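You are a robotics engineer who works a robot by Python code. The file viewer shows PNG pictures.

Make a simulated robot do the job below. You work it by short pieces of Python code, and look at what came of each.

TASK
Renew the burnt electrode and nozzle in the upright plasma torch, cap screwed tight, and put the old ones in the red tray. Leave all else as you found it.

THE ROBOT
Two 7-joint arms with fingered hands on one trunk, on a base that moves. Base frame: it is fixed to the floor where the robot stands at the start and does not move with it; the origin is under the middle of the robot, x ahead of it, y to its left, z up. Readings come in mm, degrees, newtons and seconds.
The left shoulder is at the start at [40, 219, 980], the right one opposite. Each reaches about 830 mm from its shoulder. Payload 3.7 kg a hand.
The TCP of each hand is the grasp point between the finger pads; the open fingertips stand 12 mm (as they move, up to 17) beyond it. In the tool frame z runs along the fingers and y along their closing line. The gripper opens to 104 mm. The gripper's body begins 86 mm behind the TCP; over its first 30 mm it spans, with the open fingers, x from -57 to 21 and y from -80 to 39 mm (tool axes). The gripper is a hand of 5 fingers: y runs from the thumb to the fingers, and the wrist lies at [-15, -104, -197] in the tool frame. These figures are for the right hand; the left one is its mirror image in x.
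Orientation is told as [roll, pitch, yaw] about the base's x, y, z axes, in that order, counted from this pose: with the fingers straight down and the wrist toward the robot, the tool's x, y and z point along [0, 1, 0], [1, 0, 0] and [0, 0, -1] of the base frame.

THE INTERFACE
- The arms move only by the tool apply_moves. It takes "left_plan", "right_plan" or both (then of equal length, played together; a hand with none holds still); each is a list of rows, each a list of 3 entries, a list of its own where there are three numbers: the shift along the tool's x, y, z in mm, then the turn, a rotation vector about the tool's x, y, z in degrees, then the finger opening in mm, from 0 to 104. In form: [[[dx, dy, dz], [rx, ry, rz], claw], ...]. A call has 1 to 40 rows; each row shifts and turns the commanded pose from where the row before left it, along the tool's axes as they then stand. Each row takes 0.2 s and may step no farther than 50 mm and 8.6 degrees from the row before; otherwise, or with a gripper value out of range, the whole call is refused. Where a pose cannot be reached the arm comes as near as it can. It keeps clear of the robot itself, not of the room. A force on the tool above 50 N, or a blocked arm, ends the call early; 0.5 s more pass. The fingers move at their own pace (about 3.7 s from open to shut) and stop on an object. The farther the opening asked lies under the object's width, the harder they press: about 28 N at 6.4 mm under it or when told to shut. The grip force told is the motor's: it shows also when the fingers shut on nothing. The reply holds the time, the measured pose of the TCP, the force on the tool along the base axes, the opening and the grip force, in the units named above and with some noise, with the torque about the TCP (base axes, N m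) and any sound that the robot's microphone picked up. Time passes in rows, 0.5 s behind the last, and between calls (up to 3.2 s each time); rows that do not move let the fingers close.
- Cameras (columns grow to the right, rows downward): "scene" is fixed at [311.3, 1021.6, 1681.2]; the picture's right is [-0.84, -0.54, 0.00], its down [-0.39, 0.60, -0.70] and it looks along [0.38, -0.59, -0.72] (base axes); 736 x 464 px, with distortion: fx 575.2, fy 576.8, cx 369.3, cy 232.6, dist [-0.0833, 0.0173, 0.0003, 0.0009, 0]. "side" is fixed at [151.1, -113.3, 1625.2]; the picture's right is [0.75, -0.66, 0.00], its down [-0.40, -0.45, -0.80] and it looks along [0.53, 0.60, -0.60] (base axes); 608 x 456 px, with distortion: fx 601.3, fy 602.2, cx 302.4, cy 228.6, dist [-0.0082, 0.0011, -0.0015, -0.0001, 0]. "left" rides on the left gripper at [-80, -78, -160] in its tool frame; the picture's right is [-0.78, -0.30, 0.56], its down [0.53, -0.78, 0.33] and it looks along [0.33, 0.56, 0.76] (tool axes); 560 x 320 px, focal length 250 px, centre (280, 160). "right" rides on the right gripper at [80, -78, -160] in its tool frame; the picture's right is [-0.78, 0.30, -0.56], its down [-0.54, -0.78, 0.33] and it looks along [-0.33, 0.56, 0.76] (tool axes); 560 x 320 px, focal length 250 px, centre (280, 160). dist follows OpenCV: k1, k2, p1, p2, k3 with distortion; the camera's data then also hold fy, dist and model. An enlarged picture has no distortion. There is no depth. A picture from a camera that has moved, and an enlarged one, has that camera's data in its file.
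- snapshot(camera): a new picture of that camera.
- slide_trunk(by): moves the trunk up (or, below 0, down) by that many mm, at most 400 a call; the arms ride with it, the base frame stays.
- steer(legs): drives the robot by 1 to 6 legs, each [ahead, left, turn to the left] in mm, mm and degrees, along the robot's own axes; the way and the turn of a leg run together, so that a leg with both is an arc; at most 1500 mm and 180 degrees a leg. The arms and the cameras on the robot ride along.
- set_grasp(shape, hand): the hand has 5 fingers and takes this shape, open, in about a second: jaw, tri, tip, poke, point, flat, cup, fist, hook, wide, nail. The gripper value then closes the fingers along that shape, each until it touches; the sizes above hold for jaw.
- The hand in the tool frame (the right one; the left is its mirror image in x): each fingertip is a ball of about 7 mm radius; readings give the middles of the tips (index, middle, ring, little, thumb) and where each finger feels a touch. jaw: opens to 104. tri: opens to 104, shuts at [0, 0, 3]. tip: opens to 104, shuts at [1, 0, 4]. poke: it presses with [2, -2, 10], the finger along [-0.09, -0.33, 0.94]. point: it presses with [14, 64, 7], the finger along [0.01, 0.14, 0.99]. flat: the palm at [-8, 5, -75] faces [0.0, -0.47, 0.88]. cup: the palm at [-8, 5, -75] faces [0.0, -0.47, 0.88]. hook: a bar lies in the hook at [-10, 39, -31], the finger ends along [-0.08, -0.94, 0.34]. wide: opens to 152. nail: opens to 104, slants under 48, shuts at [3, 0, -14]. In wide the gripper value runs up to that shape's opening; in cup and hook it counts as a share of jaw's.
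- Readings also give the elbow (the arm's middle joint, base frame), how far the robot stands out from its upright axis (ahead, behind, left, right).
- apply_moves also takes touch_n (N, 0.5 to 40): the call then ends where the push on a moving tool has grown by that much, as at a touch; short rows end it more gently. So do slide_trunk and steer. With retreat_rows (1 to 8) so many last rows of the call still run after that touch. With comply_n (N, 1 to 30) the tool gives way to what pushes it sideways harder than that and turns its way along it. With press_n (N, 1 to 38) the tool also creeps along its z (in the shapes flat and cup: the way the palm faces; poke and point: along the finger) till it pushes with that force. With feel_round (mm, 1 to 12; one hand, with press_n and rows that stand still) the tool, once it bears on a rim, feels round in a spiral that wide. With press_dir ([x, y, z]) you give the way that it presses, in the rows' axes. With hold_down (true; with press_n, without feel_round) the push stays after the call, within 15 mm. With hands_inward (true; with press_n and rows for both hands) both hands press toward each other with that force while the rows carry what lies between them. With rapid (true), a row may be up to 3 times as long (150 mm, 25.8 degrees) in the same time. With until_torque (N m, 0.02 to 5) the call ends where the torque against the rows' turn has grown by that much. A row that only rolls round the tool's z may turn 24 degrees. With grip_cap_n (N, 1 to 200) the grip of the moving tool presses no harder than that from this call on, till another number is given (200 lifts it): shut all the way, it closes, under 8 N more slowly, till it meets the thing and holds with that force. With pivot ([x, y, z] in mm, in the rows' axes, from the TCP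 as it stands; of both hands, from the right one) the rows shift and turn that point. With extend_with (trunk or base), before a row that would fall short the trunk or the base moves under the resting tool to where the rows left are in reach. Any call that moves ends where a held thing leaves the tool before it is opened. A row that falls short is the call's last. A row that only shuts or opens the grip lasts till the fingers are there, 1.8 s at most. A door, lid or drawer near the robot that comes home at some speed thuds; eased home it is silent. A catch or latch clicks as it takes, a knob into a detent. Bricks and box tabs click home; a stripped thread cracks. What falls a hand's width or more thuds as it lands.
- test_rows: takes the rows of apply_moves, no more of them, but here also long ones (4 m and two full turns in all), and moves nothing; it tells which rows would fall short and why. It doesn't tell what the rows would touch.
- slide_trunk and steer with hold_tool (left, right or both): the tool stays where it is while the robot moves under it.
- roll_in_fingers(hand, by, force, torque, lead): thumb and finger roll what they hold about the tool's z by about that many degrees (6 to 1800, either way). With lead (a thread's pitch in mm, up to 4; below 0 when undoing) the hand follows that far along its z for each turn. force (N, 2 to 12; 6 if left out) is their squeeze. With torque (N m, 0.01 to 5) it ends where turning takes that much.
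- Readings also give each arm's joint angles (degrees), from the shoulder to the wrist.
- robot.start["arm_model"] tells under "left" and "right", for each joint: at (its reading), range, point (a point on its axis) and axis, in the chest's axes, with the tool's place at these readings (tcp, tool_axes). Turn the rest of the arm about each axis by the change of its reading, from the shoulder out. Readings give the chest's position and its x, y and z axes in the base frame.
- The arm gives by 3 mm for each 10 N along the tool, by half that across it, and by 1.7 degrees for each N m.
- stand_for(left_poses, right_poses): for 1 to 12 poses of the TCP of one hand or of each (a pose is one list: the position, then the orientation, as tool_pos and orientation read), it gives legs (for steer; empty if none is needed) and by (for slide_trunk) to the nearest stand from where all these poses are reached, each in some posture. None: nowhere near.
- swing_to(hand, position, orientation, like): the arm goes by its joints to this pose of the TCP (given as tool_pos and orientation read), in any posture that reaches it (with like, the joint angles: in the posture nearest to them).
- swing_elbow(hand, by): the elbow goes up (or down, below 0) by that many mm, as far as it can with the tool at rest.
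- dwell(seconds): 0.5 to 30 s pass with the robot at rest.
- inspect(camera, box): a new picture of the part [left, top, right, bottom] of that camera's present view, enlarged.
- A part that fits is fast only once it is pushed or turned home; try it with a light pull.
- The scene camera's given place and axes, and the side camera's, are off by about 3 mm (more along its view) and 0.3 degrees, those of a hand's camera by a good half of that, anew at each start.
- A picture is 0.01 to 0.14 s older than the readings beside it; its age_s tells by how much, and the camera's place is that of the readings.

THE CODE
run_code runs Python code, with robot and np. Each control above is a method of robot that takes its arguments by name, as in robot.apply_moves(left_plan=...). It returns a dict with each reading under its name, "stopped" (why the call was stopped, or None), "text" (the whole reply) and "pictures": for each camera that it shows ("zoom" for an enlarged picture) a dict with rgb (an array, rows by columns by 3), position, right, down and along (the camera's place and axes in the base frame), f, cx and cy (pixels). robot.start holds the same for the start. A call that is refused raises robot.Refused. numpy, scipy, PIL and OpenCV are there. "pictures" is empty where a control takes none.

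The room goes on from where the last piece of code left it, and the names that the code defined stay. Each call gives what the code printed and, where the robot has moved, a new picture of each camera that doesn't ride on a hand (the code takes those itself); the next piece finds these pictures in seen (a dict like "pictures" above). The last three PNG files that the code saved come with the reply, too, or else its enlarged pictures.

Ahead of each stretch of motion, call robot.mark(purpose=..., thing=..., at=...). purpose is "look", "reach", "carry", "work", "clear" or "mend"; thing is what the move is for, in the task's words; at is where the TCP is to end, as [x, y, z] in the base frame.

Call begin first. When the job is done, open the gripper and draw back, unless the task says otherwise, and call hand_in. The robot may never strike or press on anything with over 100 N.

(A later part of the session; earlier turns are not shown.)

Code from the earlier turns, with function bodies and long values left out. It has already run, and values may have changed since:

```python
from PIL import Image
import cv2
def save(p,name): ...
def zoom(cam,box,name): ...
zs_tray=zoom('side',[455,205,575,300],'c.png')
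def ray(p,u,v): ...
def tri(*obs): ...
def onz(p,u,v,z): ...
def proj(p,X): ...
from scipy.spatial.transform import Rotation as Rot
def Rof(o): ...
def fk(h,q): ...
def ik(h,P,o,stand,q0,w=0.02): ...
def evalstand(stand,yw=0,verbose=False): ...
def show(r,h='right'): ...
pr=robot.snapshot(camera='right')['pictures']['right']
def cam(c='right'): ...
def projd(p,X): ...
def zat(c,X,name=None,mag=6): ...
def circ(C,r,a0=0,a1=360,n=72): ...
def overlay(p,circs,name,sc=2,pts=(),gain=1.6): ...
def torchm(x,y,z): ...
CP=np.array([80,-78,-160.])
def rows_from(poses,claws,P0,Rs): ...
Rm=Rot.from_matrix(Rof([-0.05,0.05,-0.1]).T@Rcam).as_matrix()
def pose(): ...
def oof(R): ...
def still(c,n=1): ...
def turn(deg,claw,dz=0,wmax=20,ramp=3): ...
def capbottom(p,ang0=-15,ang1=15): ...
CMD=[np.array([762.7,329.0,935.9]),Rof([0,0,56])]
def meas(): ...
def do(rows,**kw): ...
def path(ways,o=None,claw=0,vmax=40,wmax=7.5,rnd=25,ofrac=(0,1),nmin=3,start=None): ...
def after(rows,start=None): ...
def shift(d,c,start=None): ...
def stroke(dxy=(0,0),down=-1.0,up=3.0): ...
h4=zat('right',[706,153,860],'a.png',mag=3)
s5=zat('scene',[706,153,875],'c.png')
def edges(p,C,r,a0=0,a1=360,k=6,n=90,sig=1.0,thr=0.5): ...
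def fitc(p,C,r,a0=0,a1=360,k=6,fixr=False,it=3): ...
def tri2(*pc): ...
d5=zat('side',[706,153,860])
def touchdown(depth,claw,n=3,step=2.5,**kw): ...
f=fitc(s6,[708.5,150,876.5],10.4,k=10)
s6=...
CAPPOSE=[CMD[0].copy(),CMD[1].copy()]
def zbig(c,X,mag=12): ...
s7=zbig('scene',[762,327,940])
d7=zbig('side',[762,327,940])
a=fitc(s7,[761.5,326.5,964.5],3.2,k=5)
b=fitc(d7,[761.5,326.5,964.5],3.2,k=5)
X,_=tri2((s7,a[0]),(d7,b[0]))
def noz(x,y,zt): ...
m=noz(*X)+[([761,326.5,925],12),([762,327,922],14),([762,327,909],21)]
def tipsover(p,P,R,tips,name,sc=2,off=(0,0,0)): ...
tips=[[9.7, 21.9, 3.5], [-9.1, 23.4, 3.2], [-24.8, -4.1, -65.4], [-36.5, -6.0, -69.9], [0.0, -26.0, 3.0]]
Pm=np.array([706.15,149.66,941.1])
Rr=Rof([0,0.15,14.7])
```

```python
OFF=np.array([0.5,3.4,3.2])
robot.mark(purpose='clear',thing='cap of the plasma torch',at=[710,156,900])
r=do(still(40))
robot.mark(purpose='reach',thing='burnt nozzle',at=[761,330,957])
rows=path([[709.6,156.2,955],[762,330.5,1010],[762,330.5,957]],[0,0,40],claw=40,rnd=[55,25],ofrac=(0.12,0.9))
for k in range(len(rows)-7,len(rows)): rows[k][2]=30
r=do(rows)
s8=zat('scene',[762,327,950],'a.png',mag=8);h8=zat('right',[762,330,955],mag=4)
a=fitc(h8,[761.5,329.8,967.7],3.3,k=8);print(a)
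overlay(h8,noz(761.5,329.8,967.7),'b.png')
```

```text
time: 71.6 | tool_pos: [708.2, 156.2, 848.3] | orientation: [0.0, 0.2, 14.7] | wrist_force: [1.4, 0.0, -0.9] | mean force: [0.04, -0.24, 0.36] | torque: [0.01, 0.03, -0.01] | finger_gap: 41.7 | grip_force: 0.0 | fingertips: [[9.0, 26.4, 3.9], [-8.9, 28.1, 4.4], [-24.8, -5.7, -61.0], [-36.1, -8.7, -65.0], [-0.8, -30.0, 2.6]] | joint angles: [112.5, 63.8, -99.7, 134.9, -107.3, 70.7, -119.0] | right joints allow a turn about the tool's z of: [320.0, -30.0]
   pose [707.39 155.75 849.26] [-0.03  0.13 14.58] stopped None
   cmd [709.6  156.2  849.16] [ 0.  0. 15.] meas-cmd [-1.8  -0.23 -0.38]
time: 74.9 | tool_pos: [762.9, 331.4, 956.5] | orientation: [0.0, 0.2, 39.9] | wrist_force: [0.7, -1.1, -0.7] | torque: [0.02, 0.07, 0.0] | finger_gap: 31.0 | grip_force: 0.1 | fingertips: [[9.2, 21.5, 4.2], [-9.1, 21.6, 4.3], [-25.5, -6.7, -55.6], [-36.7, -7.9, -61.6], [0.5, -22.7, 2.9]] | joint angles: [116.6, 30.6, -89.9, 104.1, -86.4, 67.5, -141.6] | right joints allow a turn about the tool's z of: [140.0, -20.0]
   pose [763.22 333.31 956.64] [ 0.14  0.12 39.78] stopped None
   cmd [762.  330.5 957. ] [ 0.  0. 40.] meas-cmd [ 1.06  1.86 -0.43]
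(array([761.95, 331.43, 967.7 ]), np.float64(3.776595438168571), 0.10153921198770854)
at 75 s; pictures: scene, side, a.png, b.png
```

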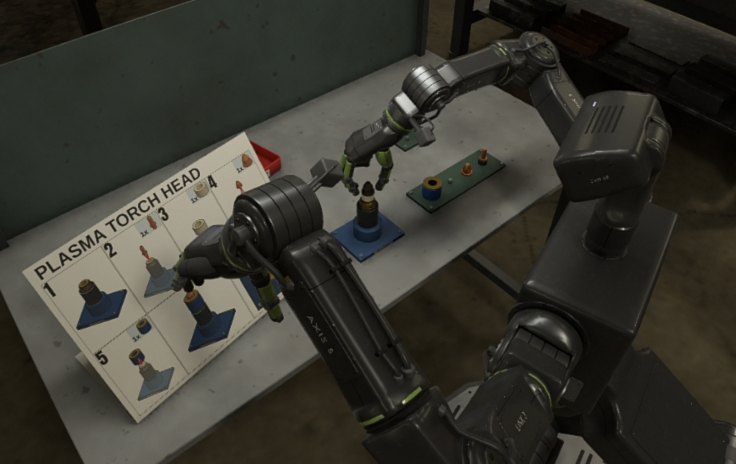

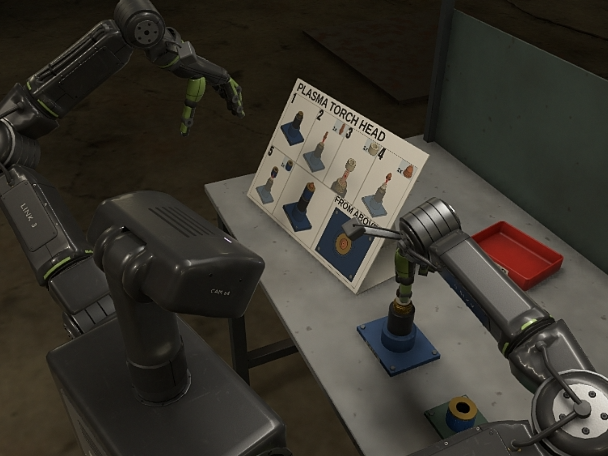

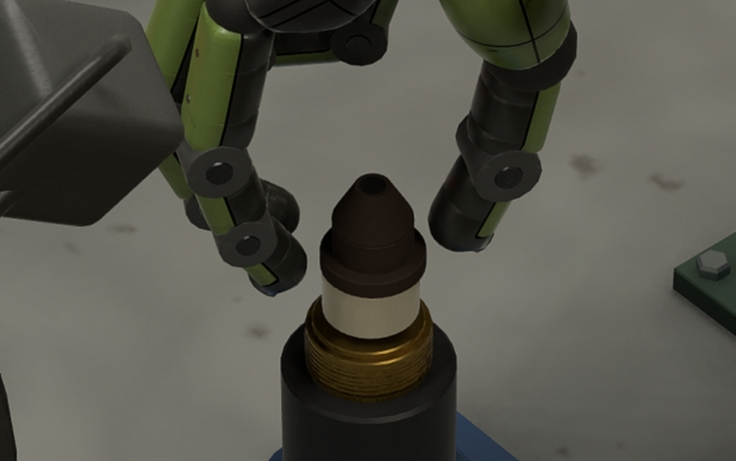

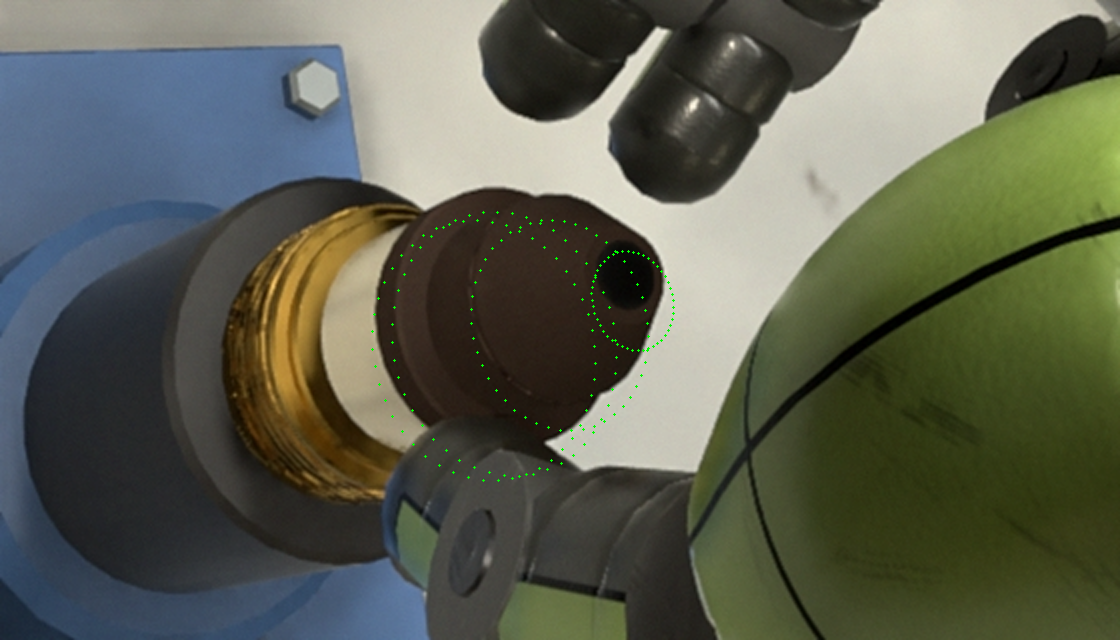

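```python
r=do([[[0,-2.0,0],[0,0,0],24]]+still(6),grip_cap_n=10)
s8=zat('scene',[762,327,950],'a.png',mag=8);h8=zat('right',[762,330,955],'b.png',mag=4)
```

```text
time: 76.2 | tool_pos: [760.1, 328.8, 956.3] | orientation: [0.0, 0.2, 39.9] | wrist_force: [-0.5, 0.8, -0.4] | torque: [0.0, -0.03, 0.01] | finger_gap: 19.0 | grip_force: 7.2 | fingertips: [[8.1, 14.3, 3.4], [-8.8, 15.7, 4.2], [-24.7, -6.8, -61.0], [-36.4, -8.0, -67.6], [0.0, -13.2, 1.5]] | touch: [[4.6, 10.5, 3.0], [-5.1, 13.7, 8.9], -, -, [-0.9, -8.2, 2.8]] | joint angles: [116.7, 31.0, -89.8, 104.8, -86.4, 67.6, -141.3] | right joints allow a turn about the tool's z of: [140.0, -20.0]
   pose [759.71 329.55 957.39] [-0.07  0.15 39.7 ] stopped None
   cmd [760.47 329.21 957.  ] [ 0.  0. 40.] meas-cmd [-0.56 -0.04 -0.16]
at 76 s; pictures: scene, side, a.png, b.png
```

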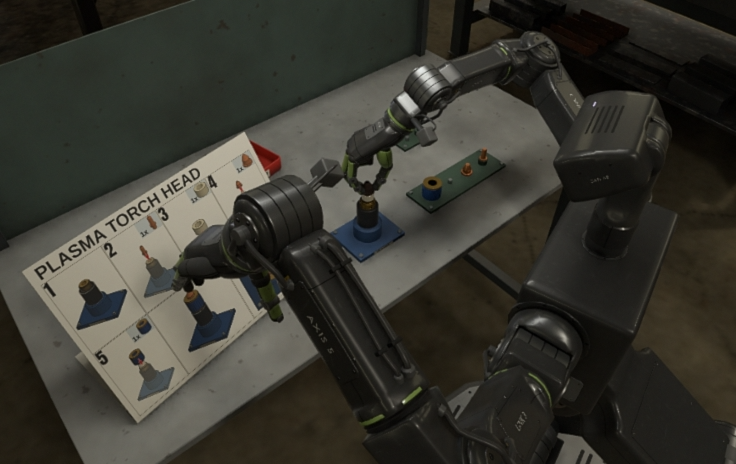

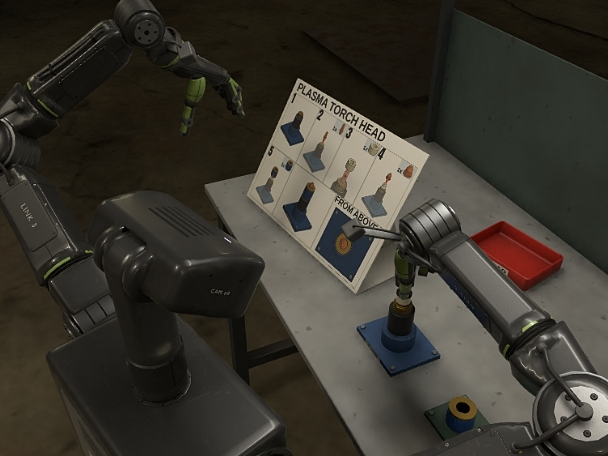

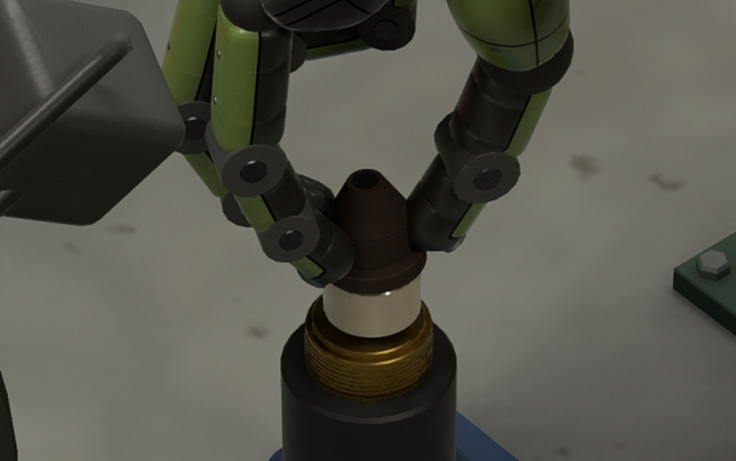

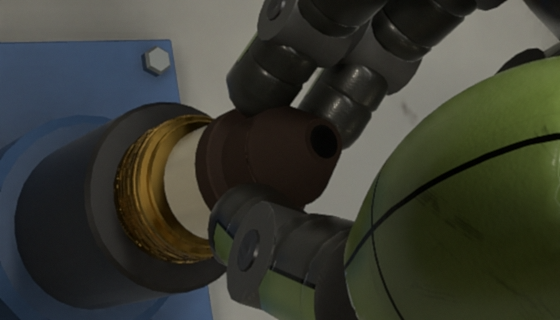

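```python
for n,(a,b) in dict(nl=((72,160),(237,97)),fl=((238,75),(263,66)),fr=((538,245),(306,108))).items():
    print(n,tri((zs_tray,*a),(pr,*b)))
for P,o in [([1112,292,843],[0,-25,12]),([1112,292,843],[0,-20,12]),([1120,292,843],[0,-25,12]),([1115,335,843],[0,-27,15]),([1125,300,843],[0,-30,12])]:
    rows=path([CMD[0]+[0,0,45],np.array(P)+[-15,0,90],P],o,claw=6,ofrac=(0.12,0.8))
    print(P,o,robot.test_rows(right_plan=rows)['text'][:200])
    print(ik('right',P,o,(308.4,344.4,0,979.4),np.array([92,-5.9,-102.7,23.3,-111.3,30.5,-141.])))
```

```text
nl (array([1059.03,  410.12,  846.02]), [9.49, 9.49])
fl (array([1180.8 ,  398.75,  849.07]), [1.09, 1.09])
fr (array([1164.34,  242.71,  850.1 ]), [2.47, 2.47])
[1112, 292, 843] [0, -25, 12] every row is in reach
right fingertips at the last pose, as now bent (base frame): [[1123.0, 300.0, 845.0], [1128.0, 284.0, 844.0], [1085.0, 259.0, 894.0], [1083.0, 247.0, 899.0], [1100.0, 287.0, 834.
(array([  92.25,    0.56, -101.81,   24.95, -101.54,   27.58, -153.66]), np.float64(0.057863752742644034), np.float64(18.34028081763654), array([665.34, 139.77, 988.14]))
[1112, 292, 843] [0, -20, 12] right hand would fall short: row 13, 14 (row 13: joint 7 at its end (1 is at the shoulder); short by 20.0 mm and 0.0 degrees; no clear posture reaches the last pose from here; it does with the base 10
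(array([  91.39,   -6.61,  -94.95,    9.64,  -91.61,   33.04, -172.  ]), np.float64(4.501521399686378), np.float64(4.240263251631404e-09), array([660.8 , 179.63, 985.72]))
[1120, 292, 843] [0, -25, 12] every row is in reach
right fingertips at the last pose, as now bent (base frame): [[1131.0, 300.0, 845.0], [1136.0, 284.0, 844.0], [1093.0, 259.0, 894.0], [1091.0, 247.0, 899.0], [1108.0, 287.0, 834.
(array([  90.12,   -5.8 ,  -94.23,   10.91,  -94.94,   27.59, -169.79]), np.float64(0.9298163773172559), np.float64(2.212844876262551), array([661.62, 175.23, 979.03]))
[1115, 335, 843] [0, -27, 15] every row is in reach
right fingertips at the last pose, as now bent (base frame): [[1126.0, 344.0, 845.0], [1132.0, 328.0, 845.0], [1088.0, 300.0, 893.0], [1087.0, 288.0, 898.0], [1104.0, 330.0, 834.
(array([  89.45,   -9.48,  -94.31,    9.79,  -95.25,   24.91, -169.76]), np.float64(1.5698295166193086), np.float64(2.235257115092679), array([657.62, 195.23, 975.39]))
[1125, 300, 843] [0, -30, 12] every row is in reach
right fingertips at the last pose, as now bent (base frame): [[1136.0, 308.0, 846.0], [1141.0, 292.0, 846.0], [1093.0, 266.0, 891.0], [1092.0, 254.0, 896.0], [1114.0, 296.0, 833.
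(array([  90.37,   -2.31, -102.79,   19.93, -103.45,   21.28, -152.15]), np.float64(0.09910957836106472), np.float64(17.929844187360956), array([664.23, 155.62, 977.45]))
at 76 s; pictures: scene, side
```

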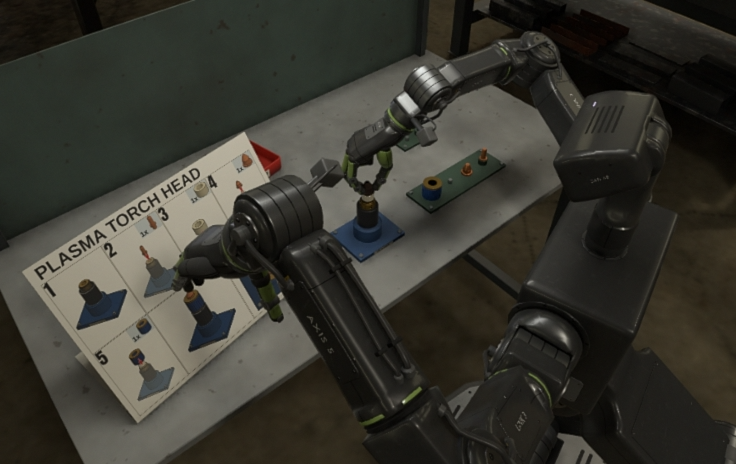

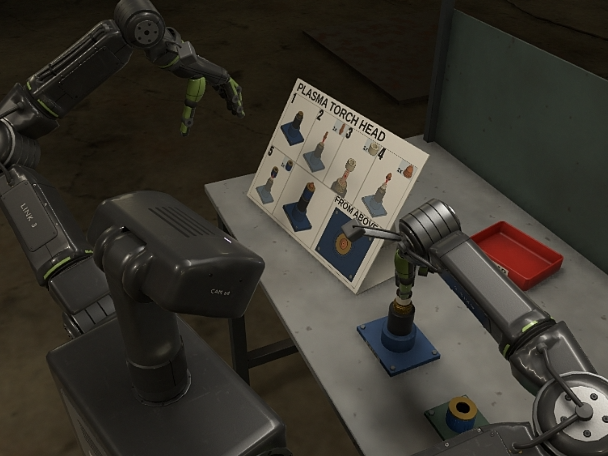

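```python
robot.mark(purpose='carry',thing='burnt nozzle',at=[1116,292,843])
r=do([[[0,0.5,-2],[0,0,0],6]]+[[[0,0,-d],[0,0,0],6] for d in (3,4,5,5,5,5)],touch_n=6)
s8=zat('scene',[762,327,955],'a.png',mag=7);h8=zat('right',[762,330,965],'b.png',mag=4)
```

```text
time: 78.1 | tool_pos: [760.8, 328.9, 983.7] | orientation: [0.0, 0.2, 39.8] | wrist_force: [0.0, 0.2, -1.1] | torque: [0.0, -0.02, 0.0] | finger_gap: 15.3 | grip_force: 10.3 | fingertips: [[9.7, 12.4, 2.7], [-8.6, 15.3, 3.9], [-25.7, -4.0, -65.4], [-36.6, -4.9, -69.6], [0.0, -13.2, 1.5]] | touch: [[5.0, 8.8, 2.0], [-6.7, 10.6, 4.7], -, -, [-0.9, -8.4, 2.0]] | joint angles: [118.7, 30.1, -87.7, 101.3, -83.2, 70.5, -143.7] | right joints allow a turn about the tool's z of: [140.0, -20.0]
   pose [759.91 328.23 985.48] [ 0.01  0.23 39.72] stopped None
   cmd [760.85 329.54 986.  ] [ 0.  0. 40.] meas-cmd [-0.49 -0.97 -1.41]
at 78 s; pictures: scene, side, a.png, b.png
```

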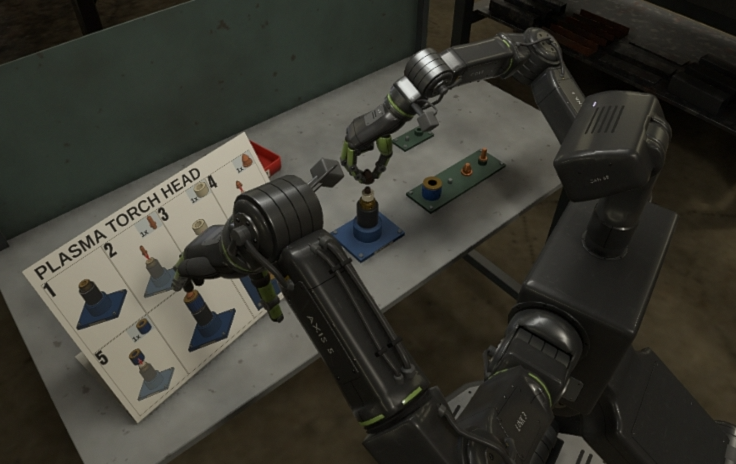

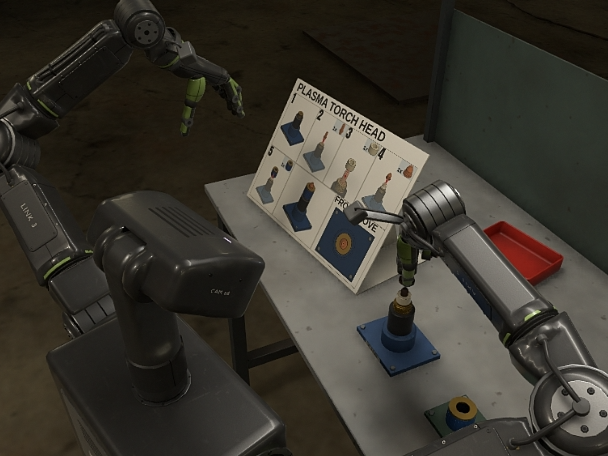

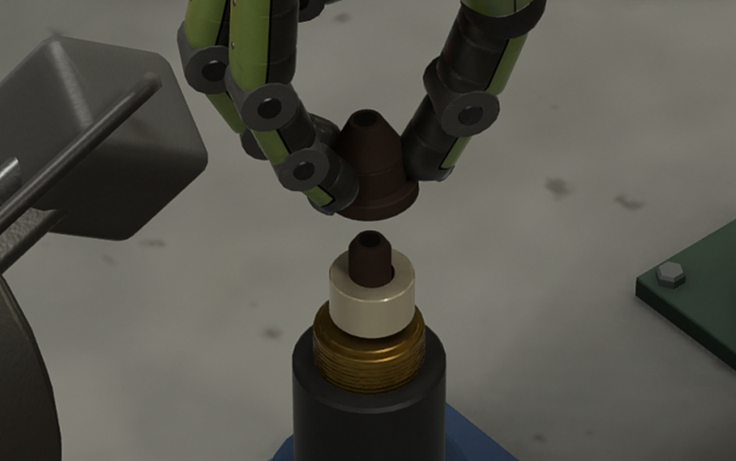

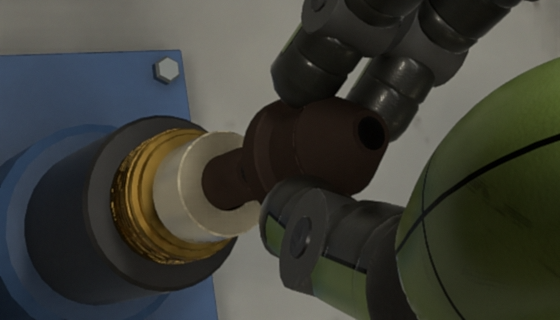

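```python
rows=path([[775,329,1010],[1085,294,950],[1116,292,872]],[0,-27,12],claw=6,ofrac=(0.03,0.8),rnd=[14,60])
print(robot.test_rows(right_plan=rows)['text'][:200])
r=do(rows)
d9=zat('side',[1110,300,850],'a.png',mag=4);h9=zat('right',[1110,292,850],'b.png',mag=2)
s9=zat('scene',[762,327,940],'c.png',mag=12)
```

```text
every row is in reach
right fingertips at the last pose, as now bent (base frame): [[1126.0, 301.0, 873.0], [1132.0, 284.0, 873.0], [1087.0, 258.0, 927.0], [1087.0, 246.0, 930.0], [1104.0, 287.0, 862.
time: 81.8 | tool_pos: [1115.0, 290.5, 872.1] | orientation: [0.0, -26.8, 11.8] | wrist_force: [-0.6, 0.3, -0.3] | torque: [0.0, 0.01, 0.0] | finger_gap: 15.3 | grip_force: 10.4 | fingertips: [[7.5, 13.0, 4.3], [-9.5, 14.3, 3.3], [-25.7, -4.0, -65.4], [-36.6, -4.9, -69.6], [1.3, -13.3, 3.0]] | touch: [[5.2, 10.4, 3.2], [-6.0, 11.2, 3.1], -, -, [-0.6, -7.4, 1.6]] | joint angles: [92.9, 1.3, -94.2, 25.8, -108.0, 29.5, -154.1] | right joints allow a turn about the tool's z of: [30.0, 0.0]
   pose [1115.97  289.31  871.61] [ -0.03 -26.73  12.  ] stopped None
   cmd [1116.  292.  872.] [ -0. -27.  12.] meas-cmd [-0.52 -2.09 -0.14]
at 82 s; pictures: scene, side, a.png, b.png, c.png
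```

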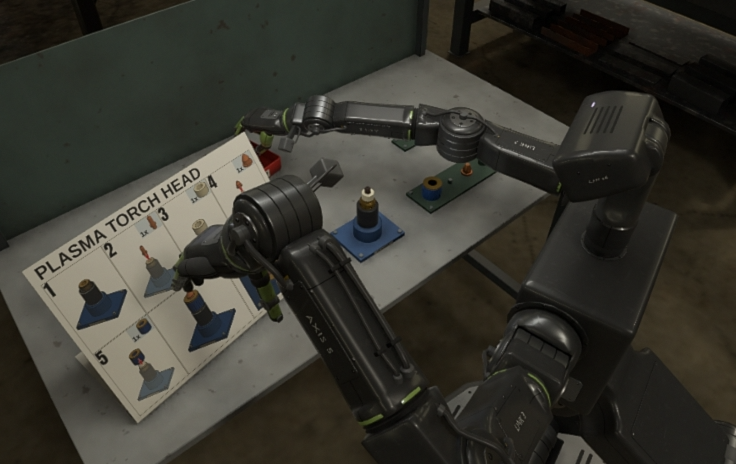

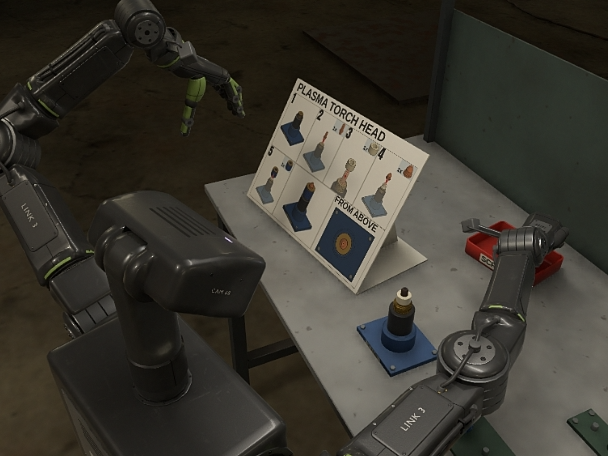

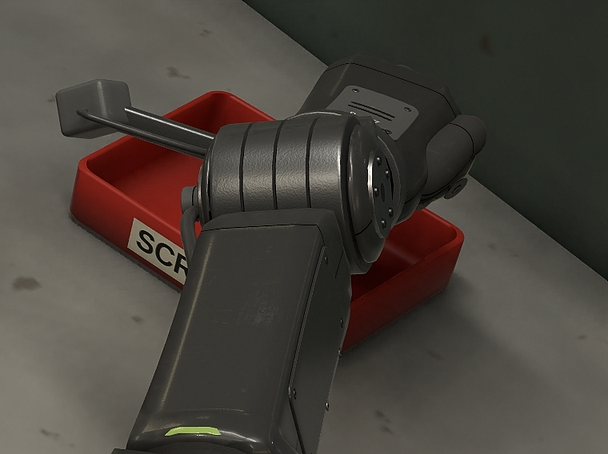

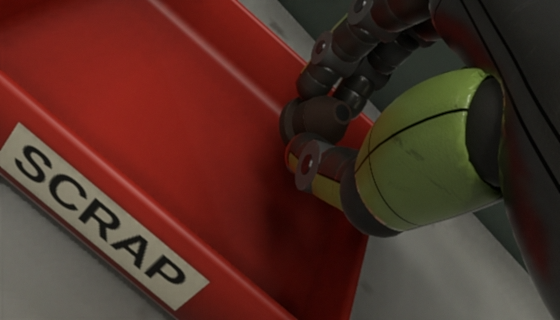

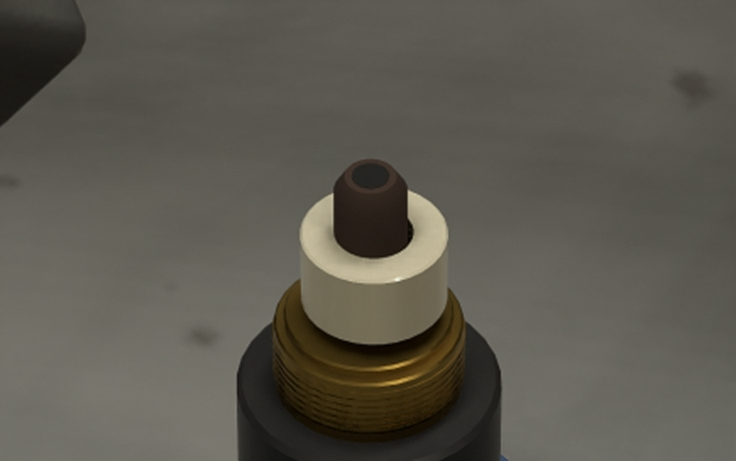

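```python
print('near rim',onz(h9,240,262,854),onz(h9,100,160,854),'right rim',onz(h9,360,270,854),'far rim',onz(h9,280,45,854))
def touchvec(v,claw,n=3,step=4,**kw):
    P0,R=CMD[0].copy(),CMD[1].copy();v=np.array(v,float);L=np.linalg.norm(v);k=int(np.ceil(L/step))
    r=do(shift(v/k,claw)*k,touch_n=n,**kw)
    if r['stopped']:
        z=v/L;CMD[0]=P0+z*((meas()[0]-P0)@z);CMD[1]=R
    return r
r=touchvec([0,0,-36],6,n=2.5,step=4)
h9=zat('right',[1110,292,845],'b.png',mag=2)
s9=zat('scene',[762,327,940],mag=12);d9=zat('side',[762,327,940],mag=12)
for nm,z,rr in [('ring top',940,12),('el top',955,3.1)]:
    a=fitc(s9,[761.3,326.5,z],rr,k=6);b=fitc(d9,[761.3,326.5,z],rr,k=6);print(nm,a,b,tri2((s9,a[0]),(d9,b[0])))
save(d9,'a.png')
```

```text
near rim [1059.28  292.79  854.  ] [1059.52  343.24  854.  ] right rim [1085.33  249.51  854.  ] far rim [1170.78  316.27  854.  ]
time: 84.2 | tool_pos: [1113.3, 288.3, 840.4] | orientation: [0.0, -26.8, 11.8] | wrist_force: [-0.6, -0.2, 0.3] | torque: [-0.02, 0.05, 0.04] | finger_gap: 15.4 | grip_force: 9.6 | fingertips: [[7.5, 13.0, 4.3], [-8.1, 15.5, 4.3], [-25.7, -4.0, -65.4], [-36.6, -4.9, -69.6], [-1.0, -12.5, 1.9]] | touch: [[4.8, 9.9, 3.2], [-6.3, 11.2, 4.1], -, -, [-1.9, -7.3, 2.3]] | joint angles: [90.7, 2.4, -96.4, 28.1, -111.4, 27.0, -149.2] | right joints allow a turn about the tool's z of: [30.0, 0.0] | stopped in row 9 (right hand): the force on the tool changed by as much as was asked; the commanded pose now lies on the row's line, as far along as the tool got
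   pose [1113.78  289.4   841.65] [  0.03 -26.81  11.96] stopped stopped in row 9 (right hand): the force on the tool changed by as much as was asked; the commanded pose now lies on the row's line, as far along as the tool got
   cmd [1113.54  288.85  841.02] [  0.02 -26.81  11.88] meas-cmd [0. 0. 0.]
ring top (array([760.89, 327.09, 940.  ]), np.float64(11.945356739427963), 0.02028272754822602) (array([759.87, 325.31, 940.  ]), np.float64(11.92921428460711), 0.022551495364798058) (array([761.34, 326.16, 938.77]), [0.27, 0.27])
el top (array([761.86, 326.48, 955.  ]), np.float64(2.4734019033066232), 0.06638878257462633) (array([761.88, 326.29, 955.  ]), np.float64(2.788511855370025), 0.06138689003053832) (array([761.99, 326.37, 954.86]), [0.02, 0.02])
at 84 s; pictures: scene, side, b.png, a.png
```

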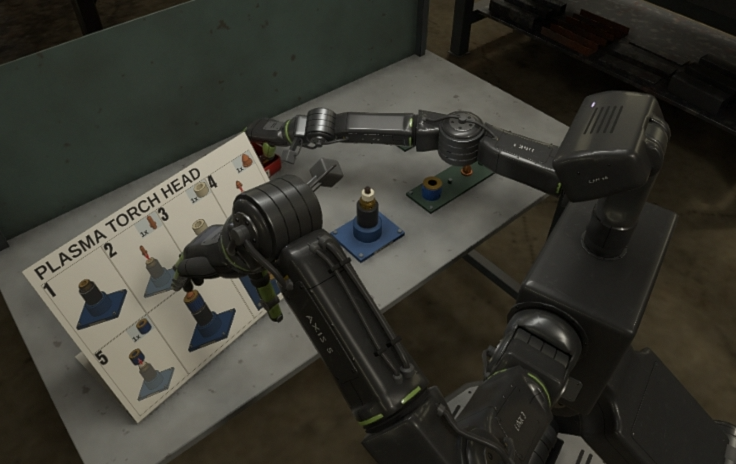

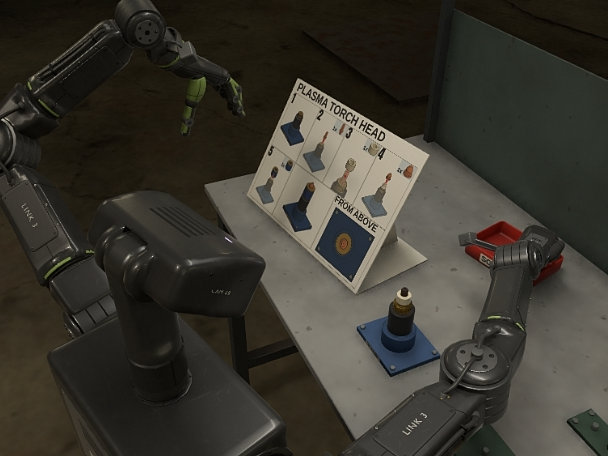

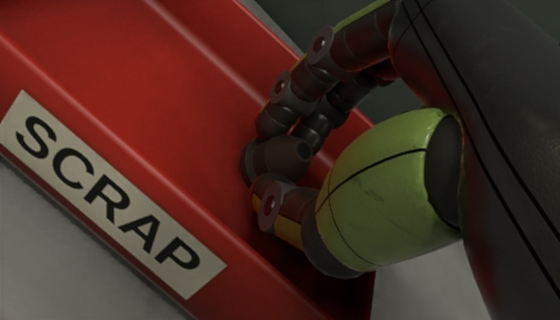

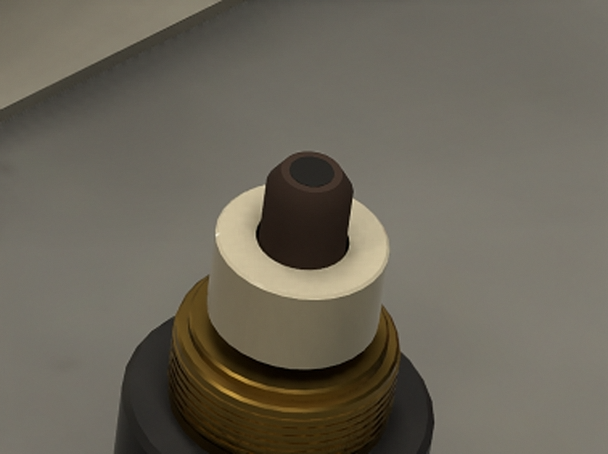

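```python
robot.mark(purpose='clear',thing='burnt nozzle',at=[1105,291,890])
rows=[[[0,1.5,-0.5],[0,0,0],30],[[0,1.5,-0.5],[0,0,0],30]]+still(30)
rows+=shift([-2,0,8],30)+shift([-4,0,16],30)+shift([-6,0,22],30)
r=do(rows)
h9=zat('right',[1110,292,845],'c.png',mag=2)
robot.mark(purpose='reach',thing='swirl ring',at=[762,330,941])
rows=path([[1080,294,950],[761.6,329.6,1012],[761.6,329.6,941]],[0,0,40],claw=34,ofrac=(0.12,0.88),rnd=[35,35])+still(34,2)
r=do(rows)
def rel(p,C):
    """a point seen in a hand picture, in the tool frame"""
    Rc=Rot.from_matrix(np.c_[p['right'],p['down'],p['along']]).as_matrix();R=Rc@Rm.T
    return R.T@(np.array(C)-p['position'])+CP
s10=zat('scene',[762,327,940],'a.png',mag=8);h10=zat('right',[762,330,942],mag=4)
a=fitc(h10,[761.8,329.6,942],11.94,k=12,fixr=True);print(a,rel(h10,a[0]))
overlay(h10,[a[:2]],'b.png')
```

```text
time: 86.0 | tool_pos: [1104.6, 288.9, 887.4] | orientation: [0.0, -26.8, 11.8] | wrist_force: [0.0, 0.5, 0.0] | torque: [0.02, 0.0, -0.03] | finger_gap: 29.3 | grip_force: 0.0 | fingertips: [[9.1, 22.5, 4.3], [-8.5, 22.2, 4.3], [-24.9, -6.3, -56.6], [-35.7, -7.9, -61.6], [-0.3, -22.9, 2.9]] | joint angles: [95.7, 6.1, -96.8, 36.1, -112.6, 32.0, -145.0] | right joints allow a turn about the tool's z of: [40.0, 0.0]
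   pose [1105.33  289.75  887.44] [  0.03 -26.77  11.87] stopped None
   cmd [1106.17  292.46  889.28] [ -0. -27.  12.] meas-cmd [-1.21 -3.14 -1.86]
time: 90.0 | tool_pos: [760.7, 327.4, 941.0] | orientation: [0.3, -0.1, 39.8] | wrist_force: [-0.2, -0.2, 0.4] | mean force: [-0.02, 0.0, -0.12] | torque: [0.01, -0.01, -0.02] | finger_gap: 33.1 | grip_force: 0.0 | fingertips: [[9.5, 23.6, 4.9], [-8.5, 23.7, 4.3], [-24.9, -6.3, -56.6], [-35.7, -7.9, -61.6], [0.3, -25.4, 3.2]] | joint angles: [114.5, 32.0, -89.5, 106.5, -88.7, 66.9, -140.4] | right joints allow a turn about the tool's z of: [150.0, -20.0]
   pose [760.93 327.44 941.51] [ 0.22 -0.09 39.82] stopped None
   cmd [761.6 329.6 941. ] [-0.  0. 40.] meas-cmd [-0.78 -2.18  0.26]
(array([762.57, 330.27, 942.  ]), 11.94, 0.11678230257840738) [ 1.12  3.07 -0.48]
at 90 s; pictures: scene, side, c.png, a.png, b.png
```

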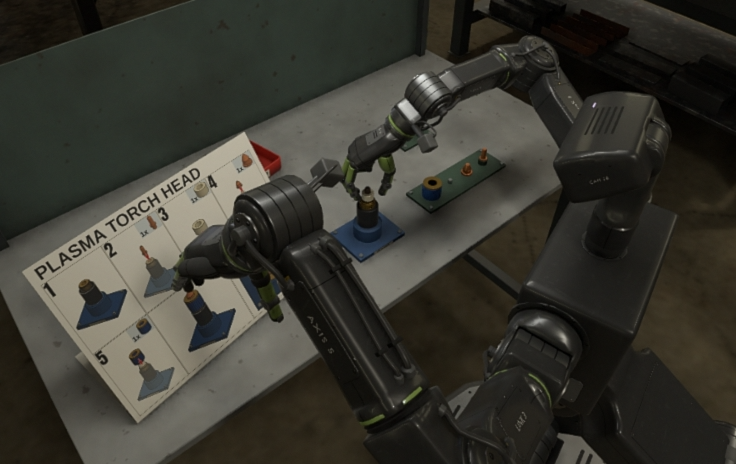

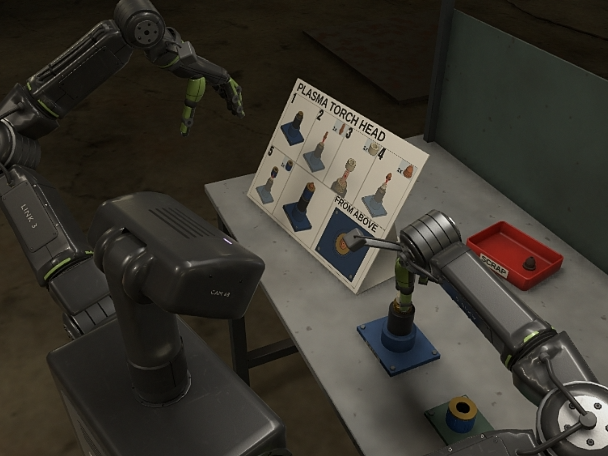

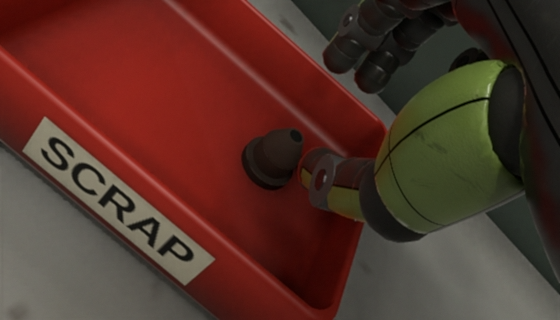

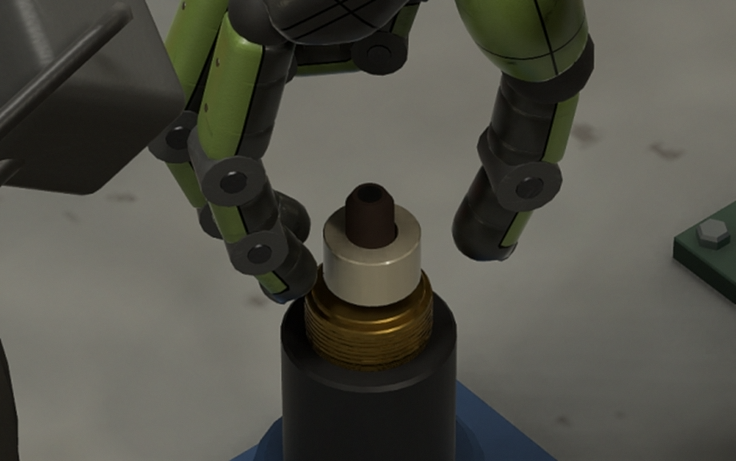

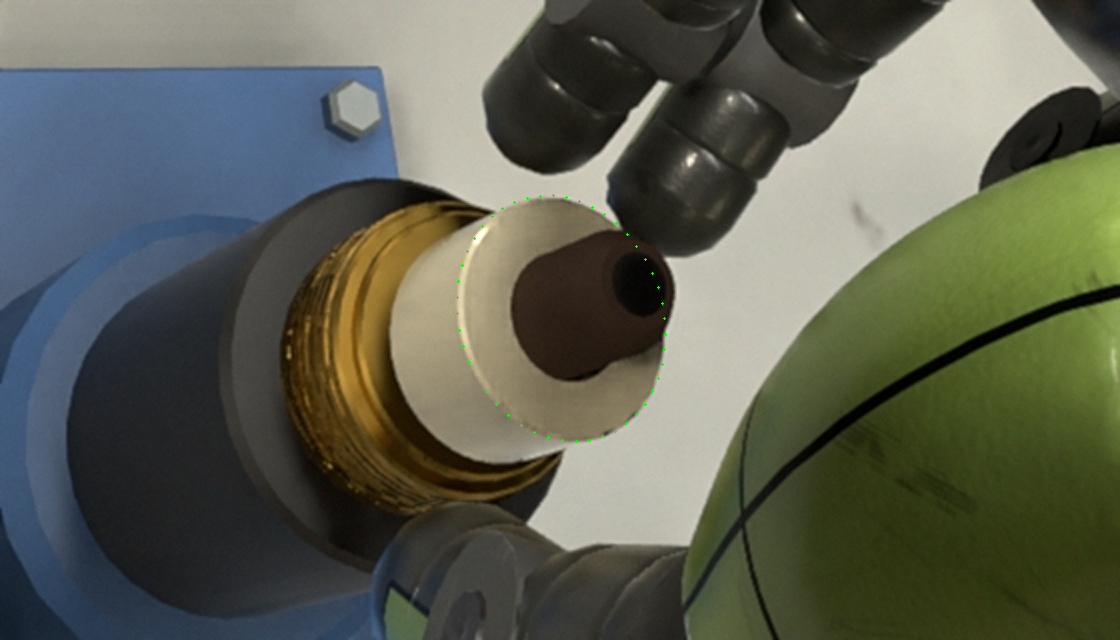

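```python
r=do([[[0.8,1.7,0],[0,0,0],27]])
h10=zat('right',[762,330,942],mag=4)
a=fitc(h10,[762.3,330,942],11.94,k=12,fixr=True);e=rel(h10,a[0]);print(a,e)
if abs(e[0])<1.0 and abs(e[1]-0.8)<1.2:
    r=do(still(10),grip_cap_n=10)
    h10=zat('right',[762,330,942],mag=4)
    a=fitc(h10,[762.3,330,942],11.94,k=12,fixr=True);e=rel(h10,a[0]);print(a,e)
s10=zat('scene',[762,327,940],'a.png',mag=10);overlay(h10,[a[:2]],'b.png')
```

```text
time: 90.7 | tool_pos: [761.6, 329.9, 942.5] | orientation: [0.3, -0.1, 39.8] | wrist_force: [0.1, -0.4, 0.0] | torque: [0.0, -0.02, 0.0] | finger_gap: 29.1 | grip_force: 0.0 | fingertips: [[8.8, 20.7, 3.3], [-9.3, 20.4, 2.4], [-24.9, -6.3, -56.6], [-36.3, -8.0, -63.3], [0.1, -18.0, 2.0]] | joint angles: [114.5, 31.6, -89.4, 106.0, -88.6, 67.0, -140.5] | right joints allow a turn about the tool's z of: [150.0, -20.0]
   pose [762.93 330.04 942.51] [ 0.25 -0.12 39.76] stopped None
   cmd [762.39 331.31 941.  ] [-0.  0. 40.] meas-cmd [-0.12 -1.34  1.51]
(array([764.39, 332.14, 942.  ]), 11.94, 0.1578186132760182) [0.68 2.46 0.52]
at 91 s; pictures: scene, side, a.png, b.png
```

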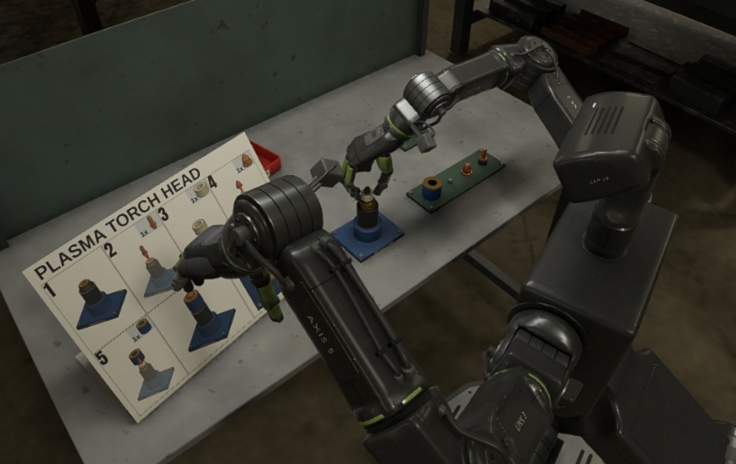

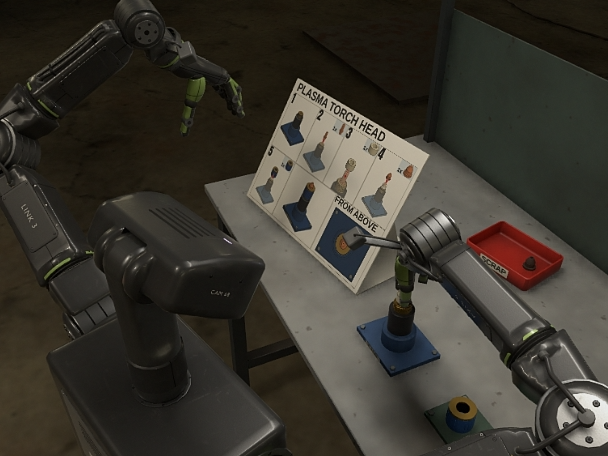

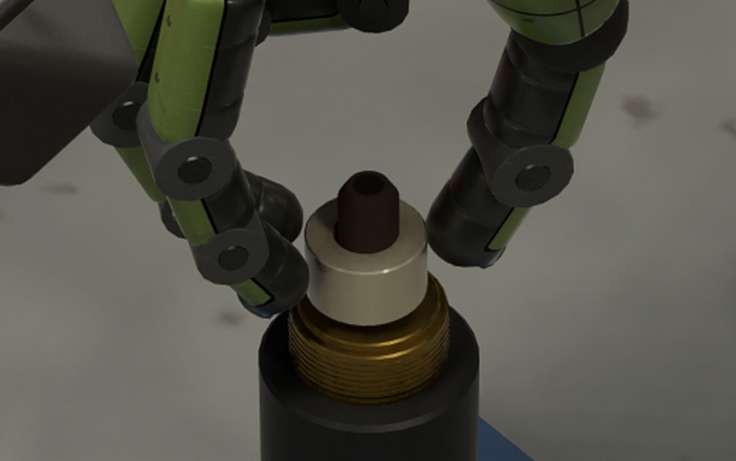

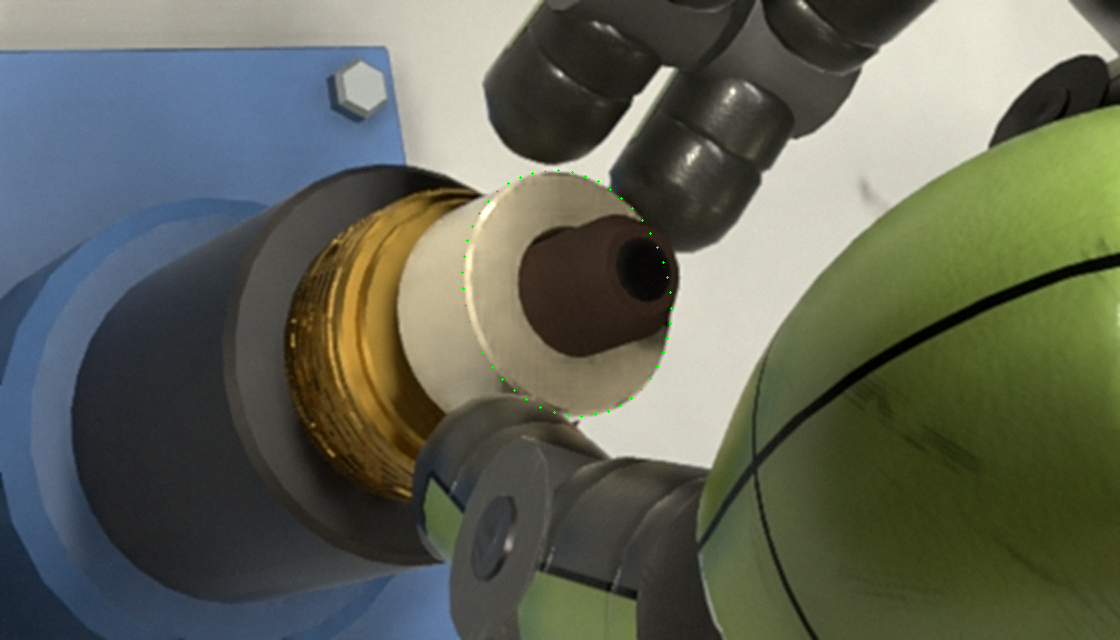

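```python
r=do([[[0.3,0,1.5],[0,0,0],27]]+still(10),grip_cap_n=10)
h10=zat('right',[762,330,942],mag=4)
a=fitc(h10,[763,331,942],11.94,k=14,fixr=True);e=rel(h10,a[0]);print(a,e)
s10=zat('scene',[762,327,940],mag=10);overlay(h10,[a[:2],(a[0]-[0,0,13],11.94)],'b.png')
b=fitc(s10,[762.3,327,938.8],11.94,k=8);print(b);overlay(s10,[b[:2],(b[0]-[0,0,13],11.94)],'a.png')
```

```text
time: 92.1 | tool_pos: [760.1, 331.0, 939.7] | orientation: [0.3, -0.1, 39.8] | wrist_force: [-0.5, -0.1, 0.7] | torque: [-0.04, 0.01, 0.02] | finger_gap: 18.7 | grip_force: 7.1 | fingertips: [[8.7, 14.7, 4.1], [-7.9, 16.2, 4.1], [-24.9, -6.9, -58.4], [-35.2, -7.6, -65.2], [-0.2, -17.1, 3.0]] | touch: [[7.3, 10.6, 4.0], [-5.3, 12.4, 4.3], -, -, [-0.8, -11.7, 3.2]] | joint angles: [114.4, 31.5, -89.5, 106.2, -88.9, 66.9, -140.1] | right joints allow a turn about the tool's z of: [150.0, -20.0]
   pose [760.69 331.23 940.54] [ 0.33 -0.07 39.77] stopped None
   cmd [762.2  331.54 939.5 ] [-0.  0. 40.] meas-cmd [-1.8  -0.42  0.62]
(array([762.63, 331.81, 942.  ]), 11.94, 0.21140122382912896) [-0.78  1.86 -1.46]
(array([762.2 , 326.24, 938.8 ]), np.float64(11.40809270823668), 0.055818764751155214)
at 92 s; pictures: scene, side, b.png, a.png
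```

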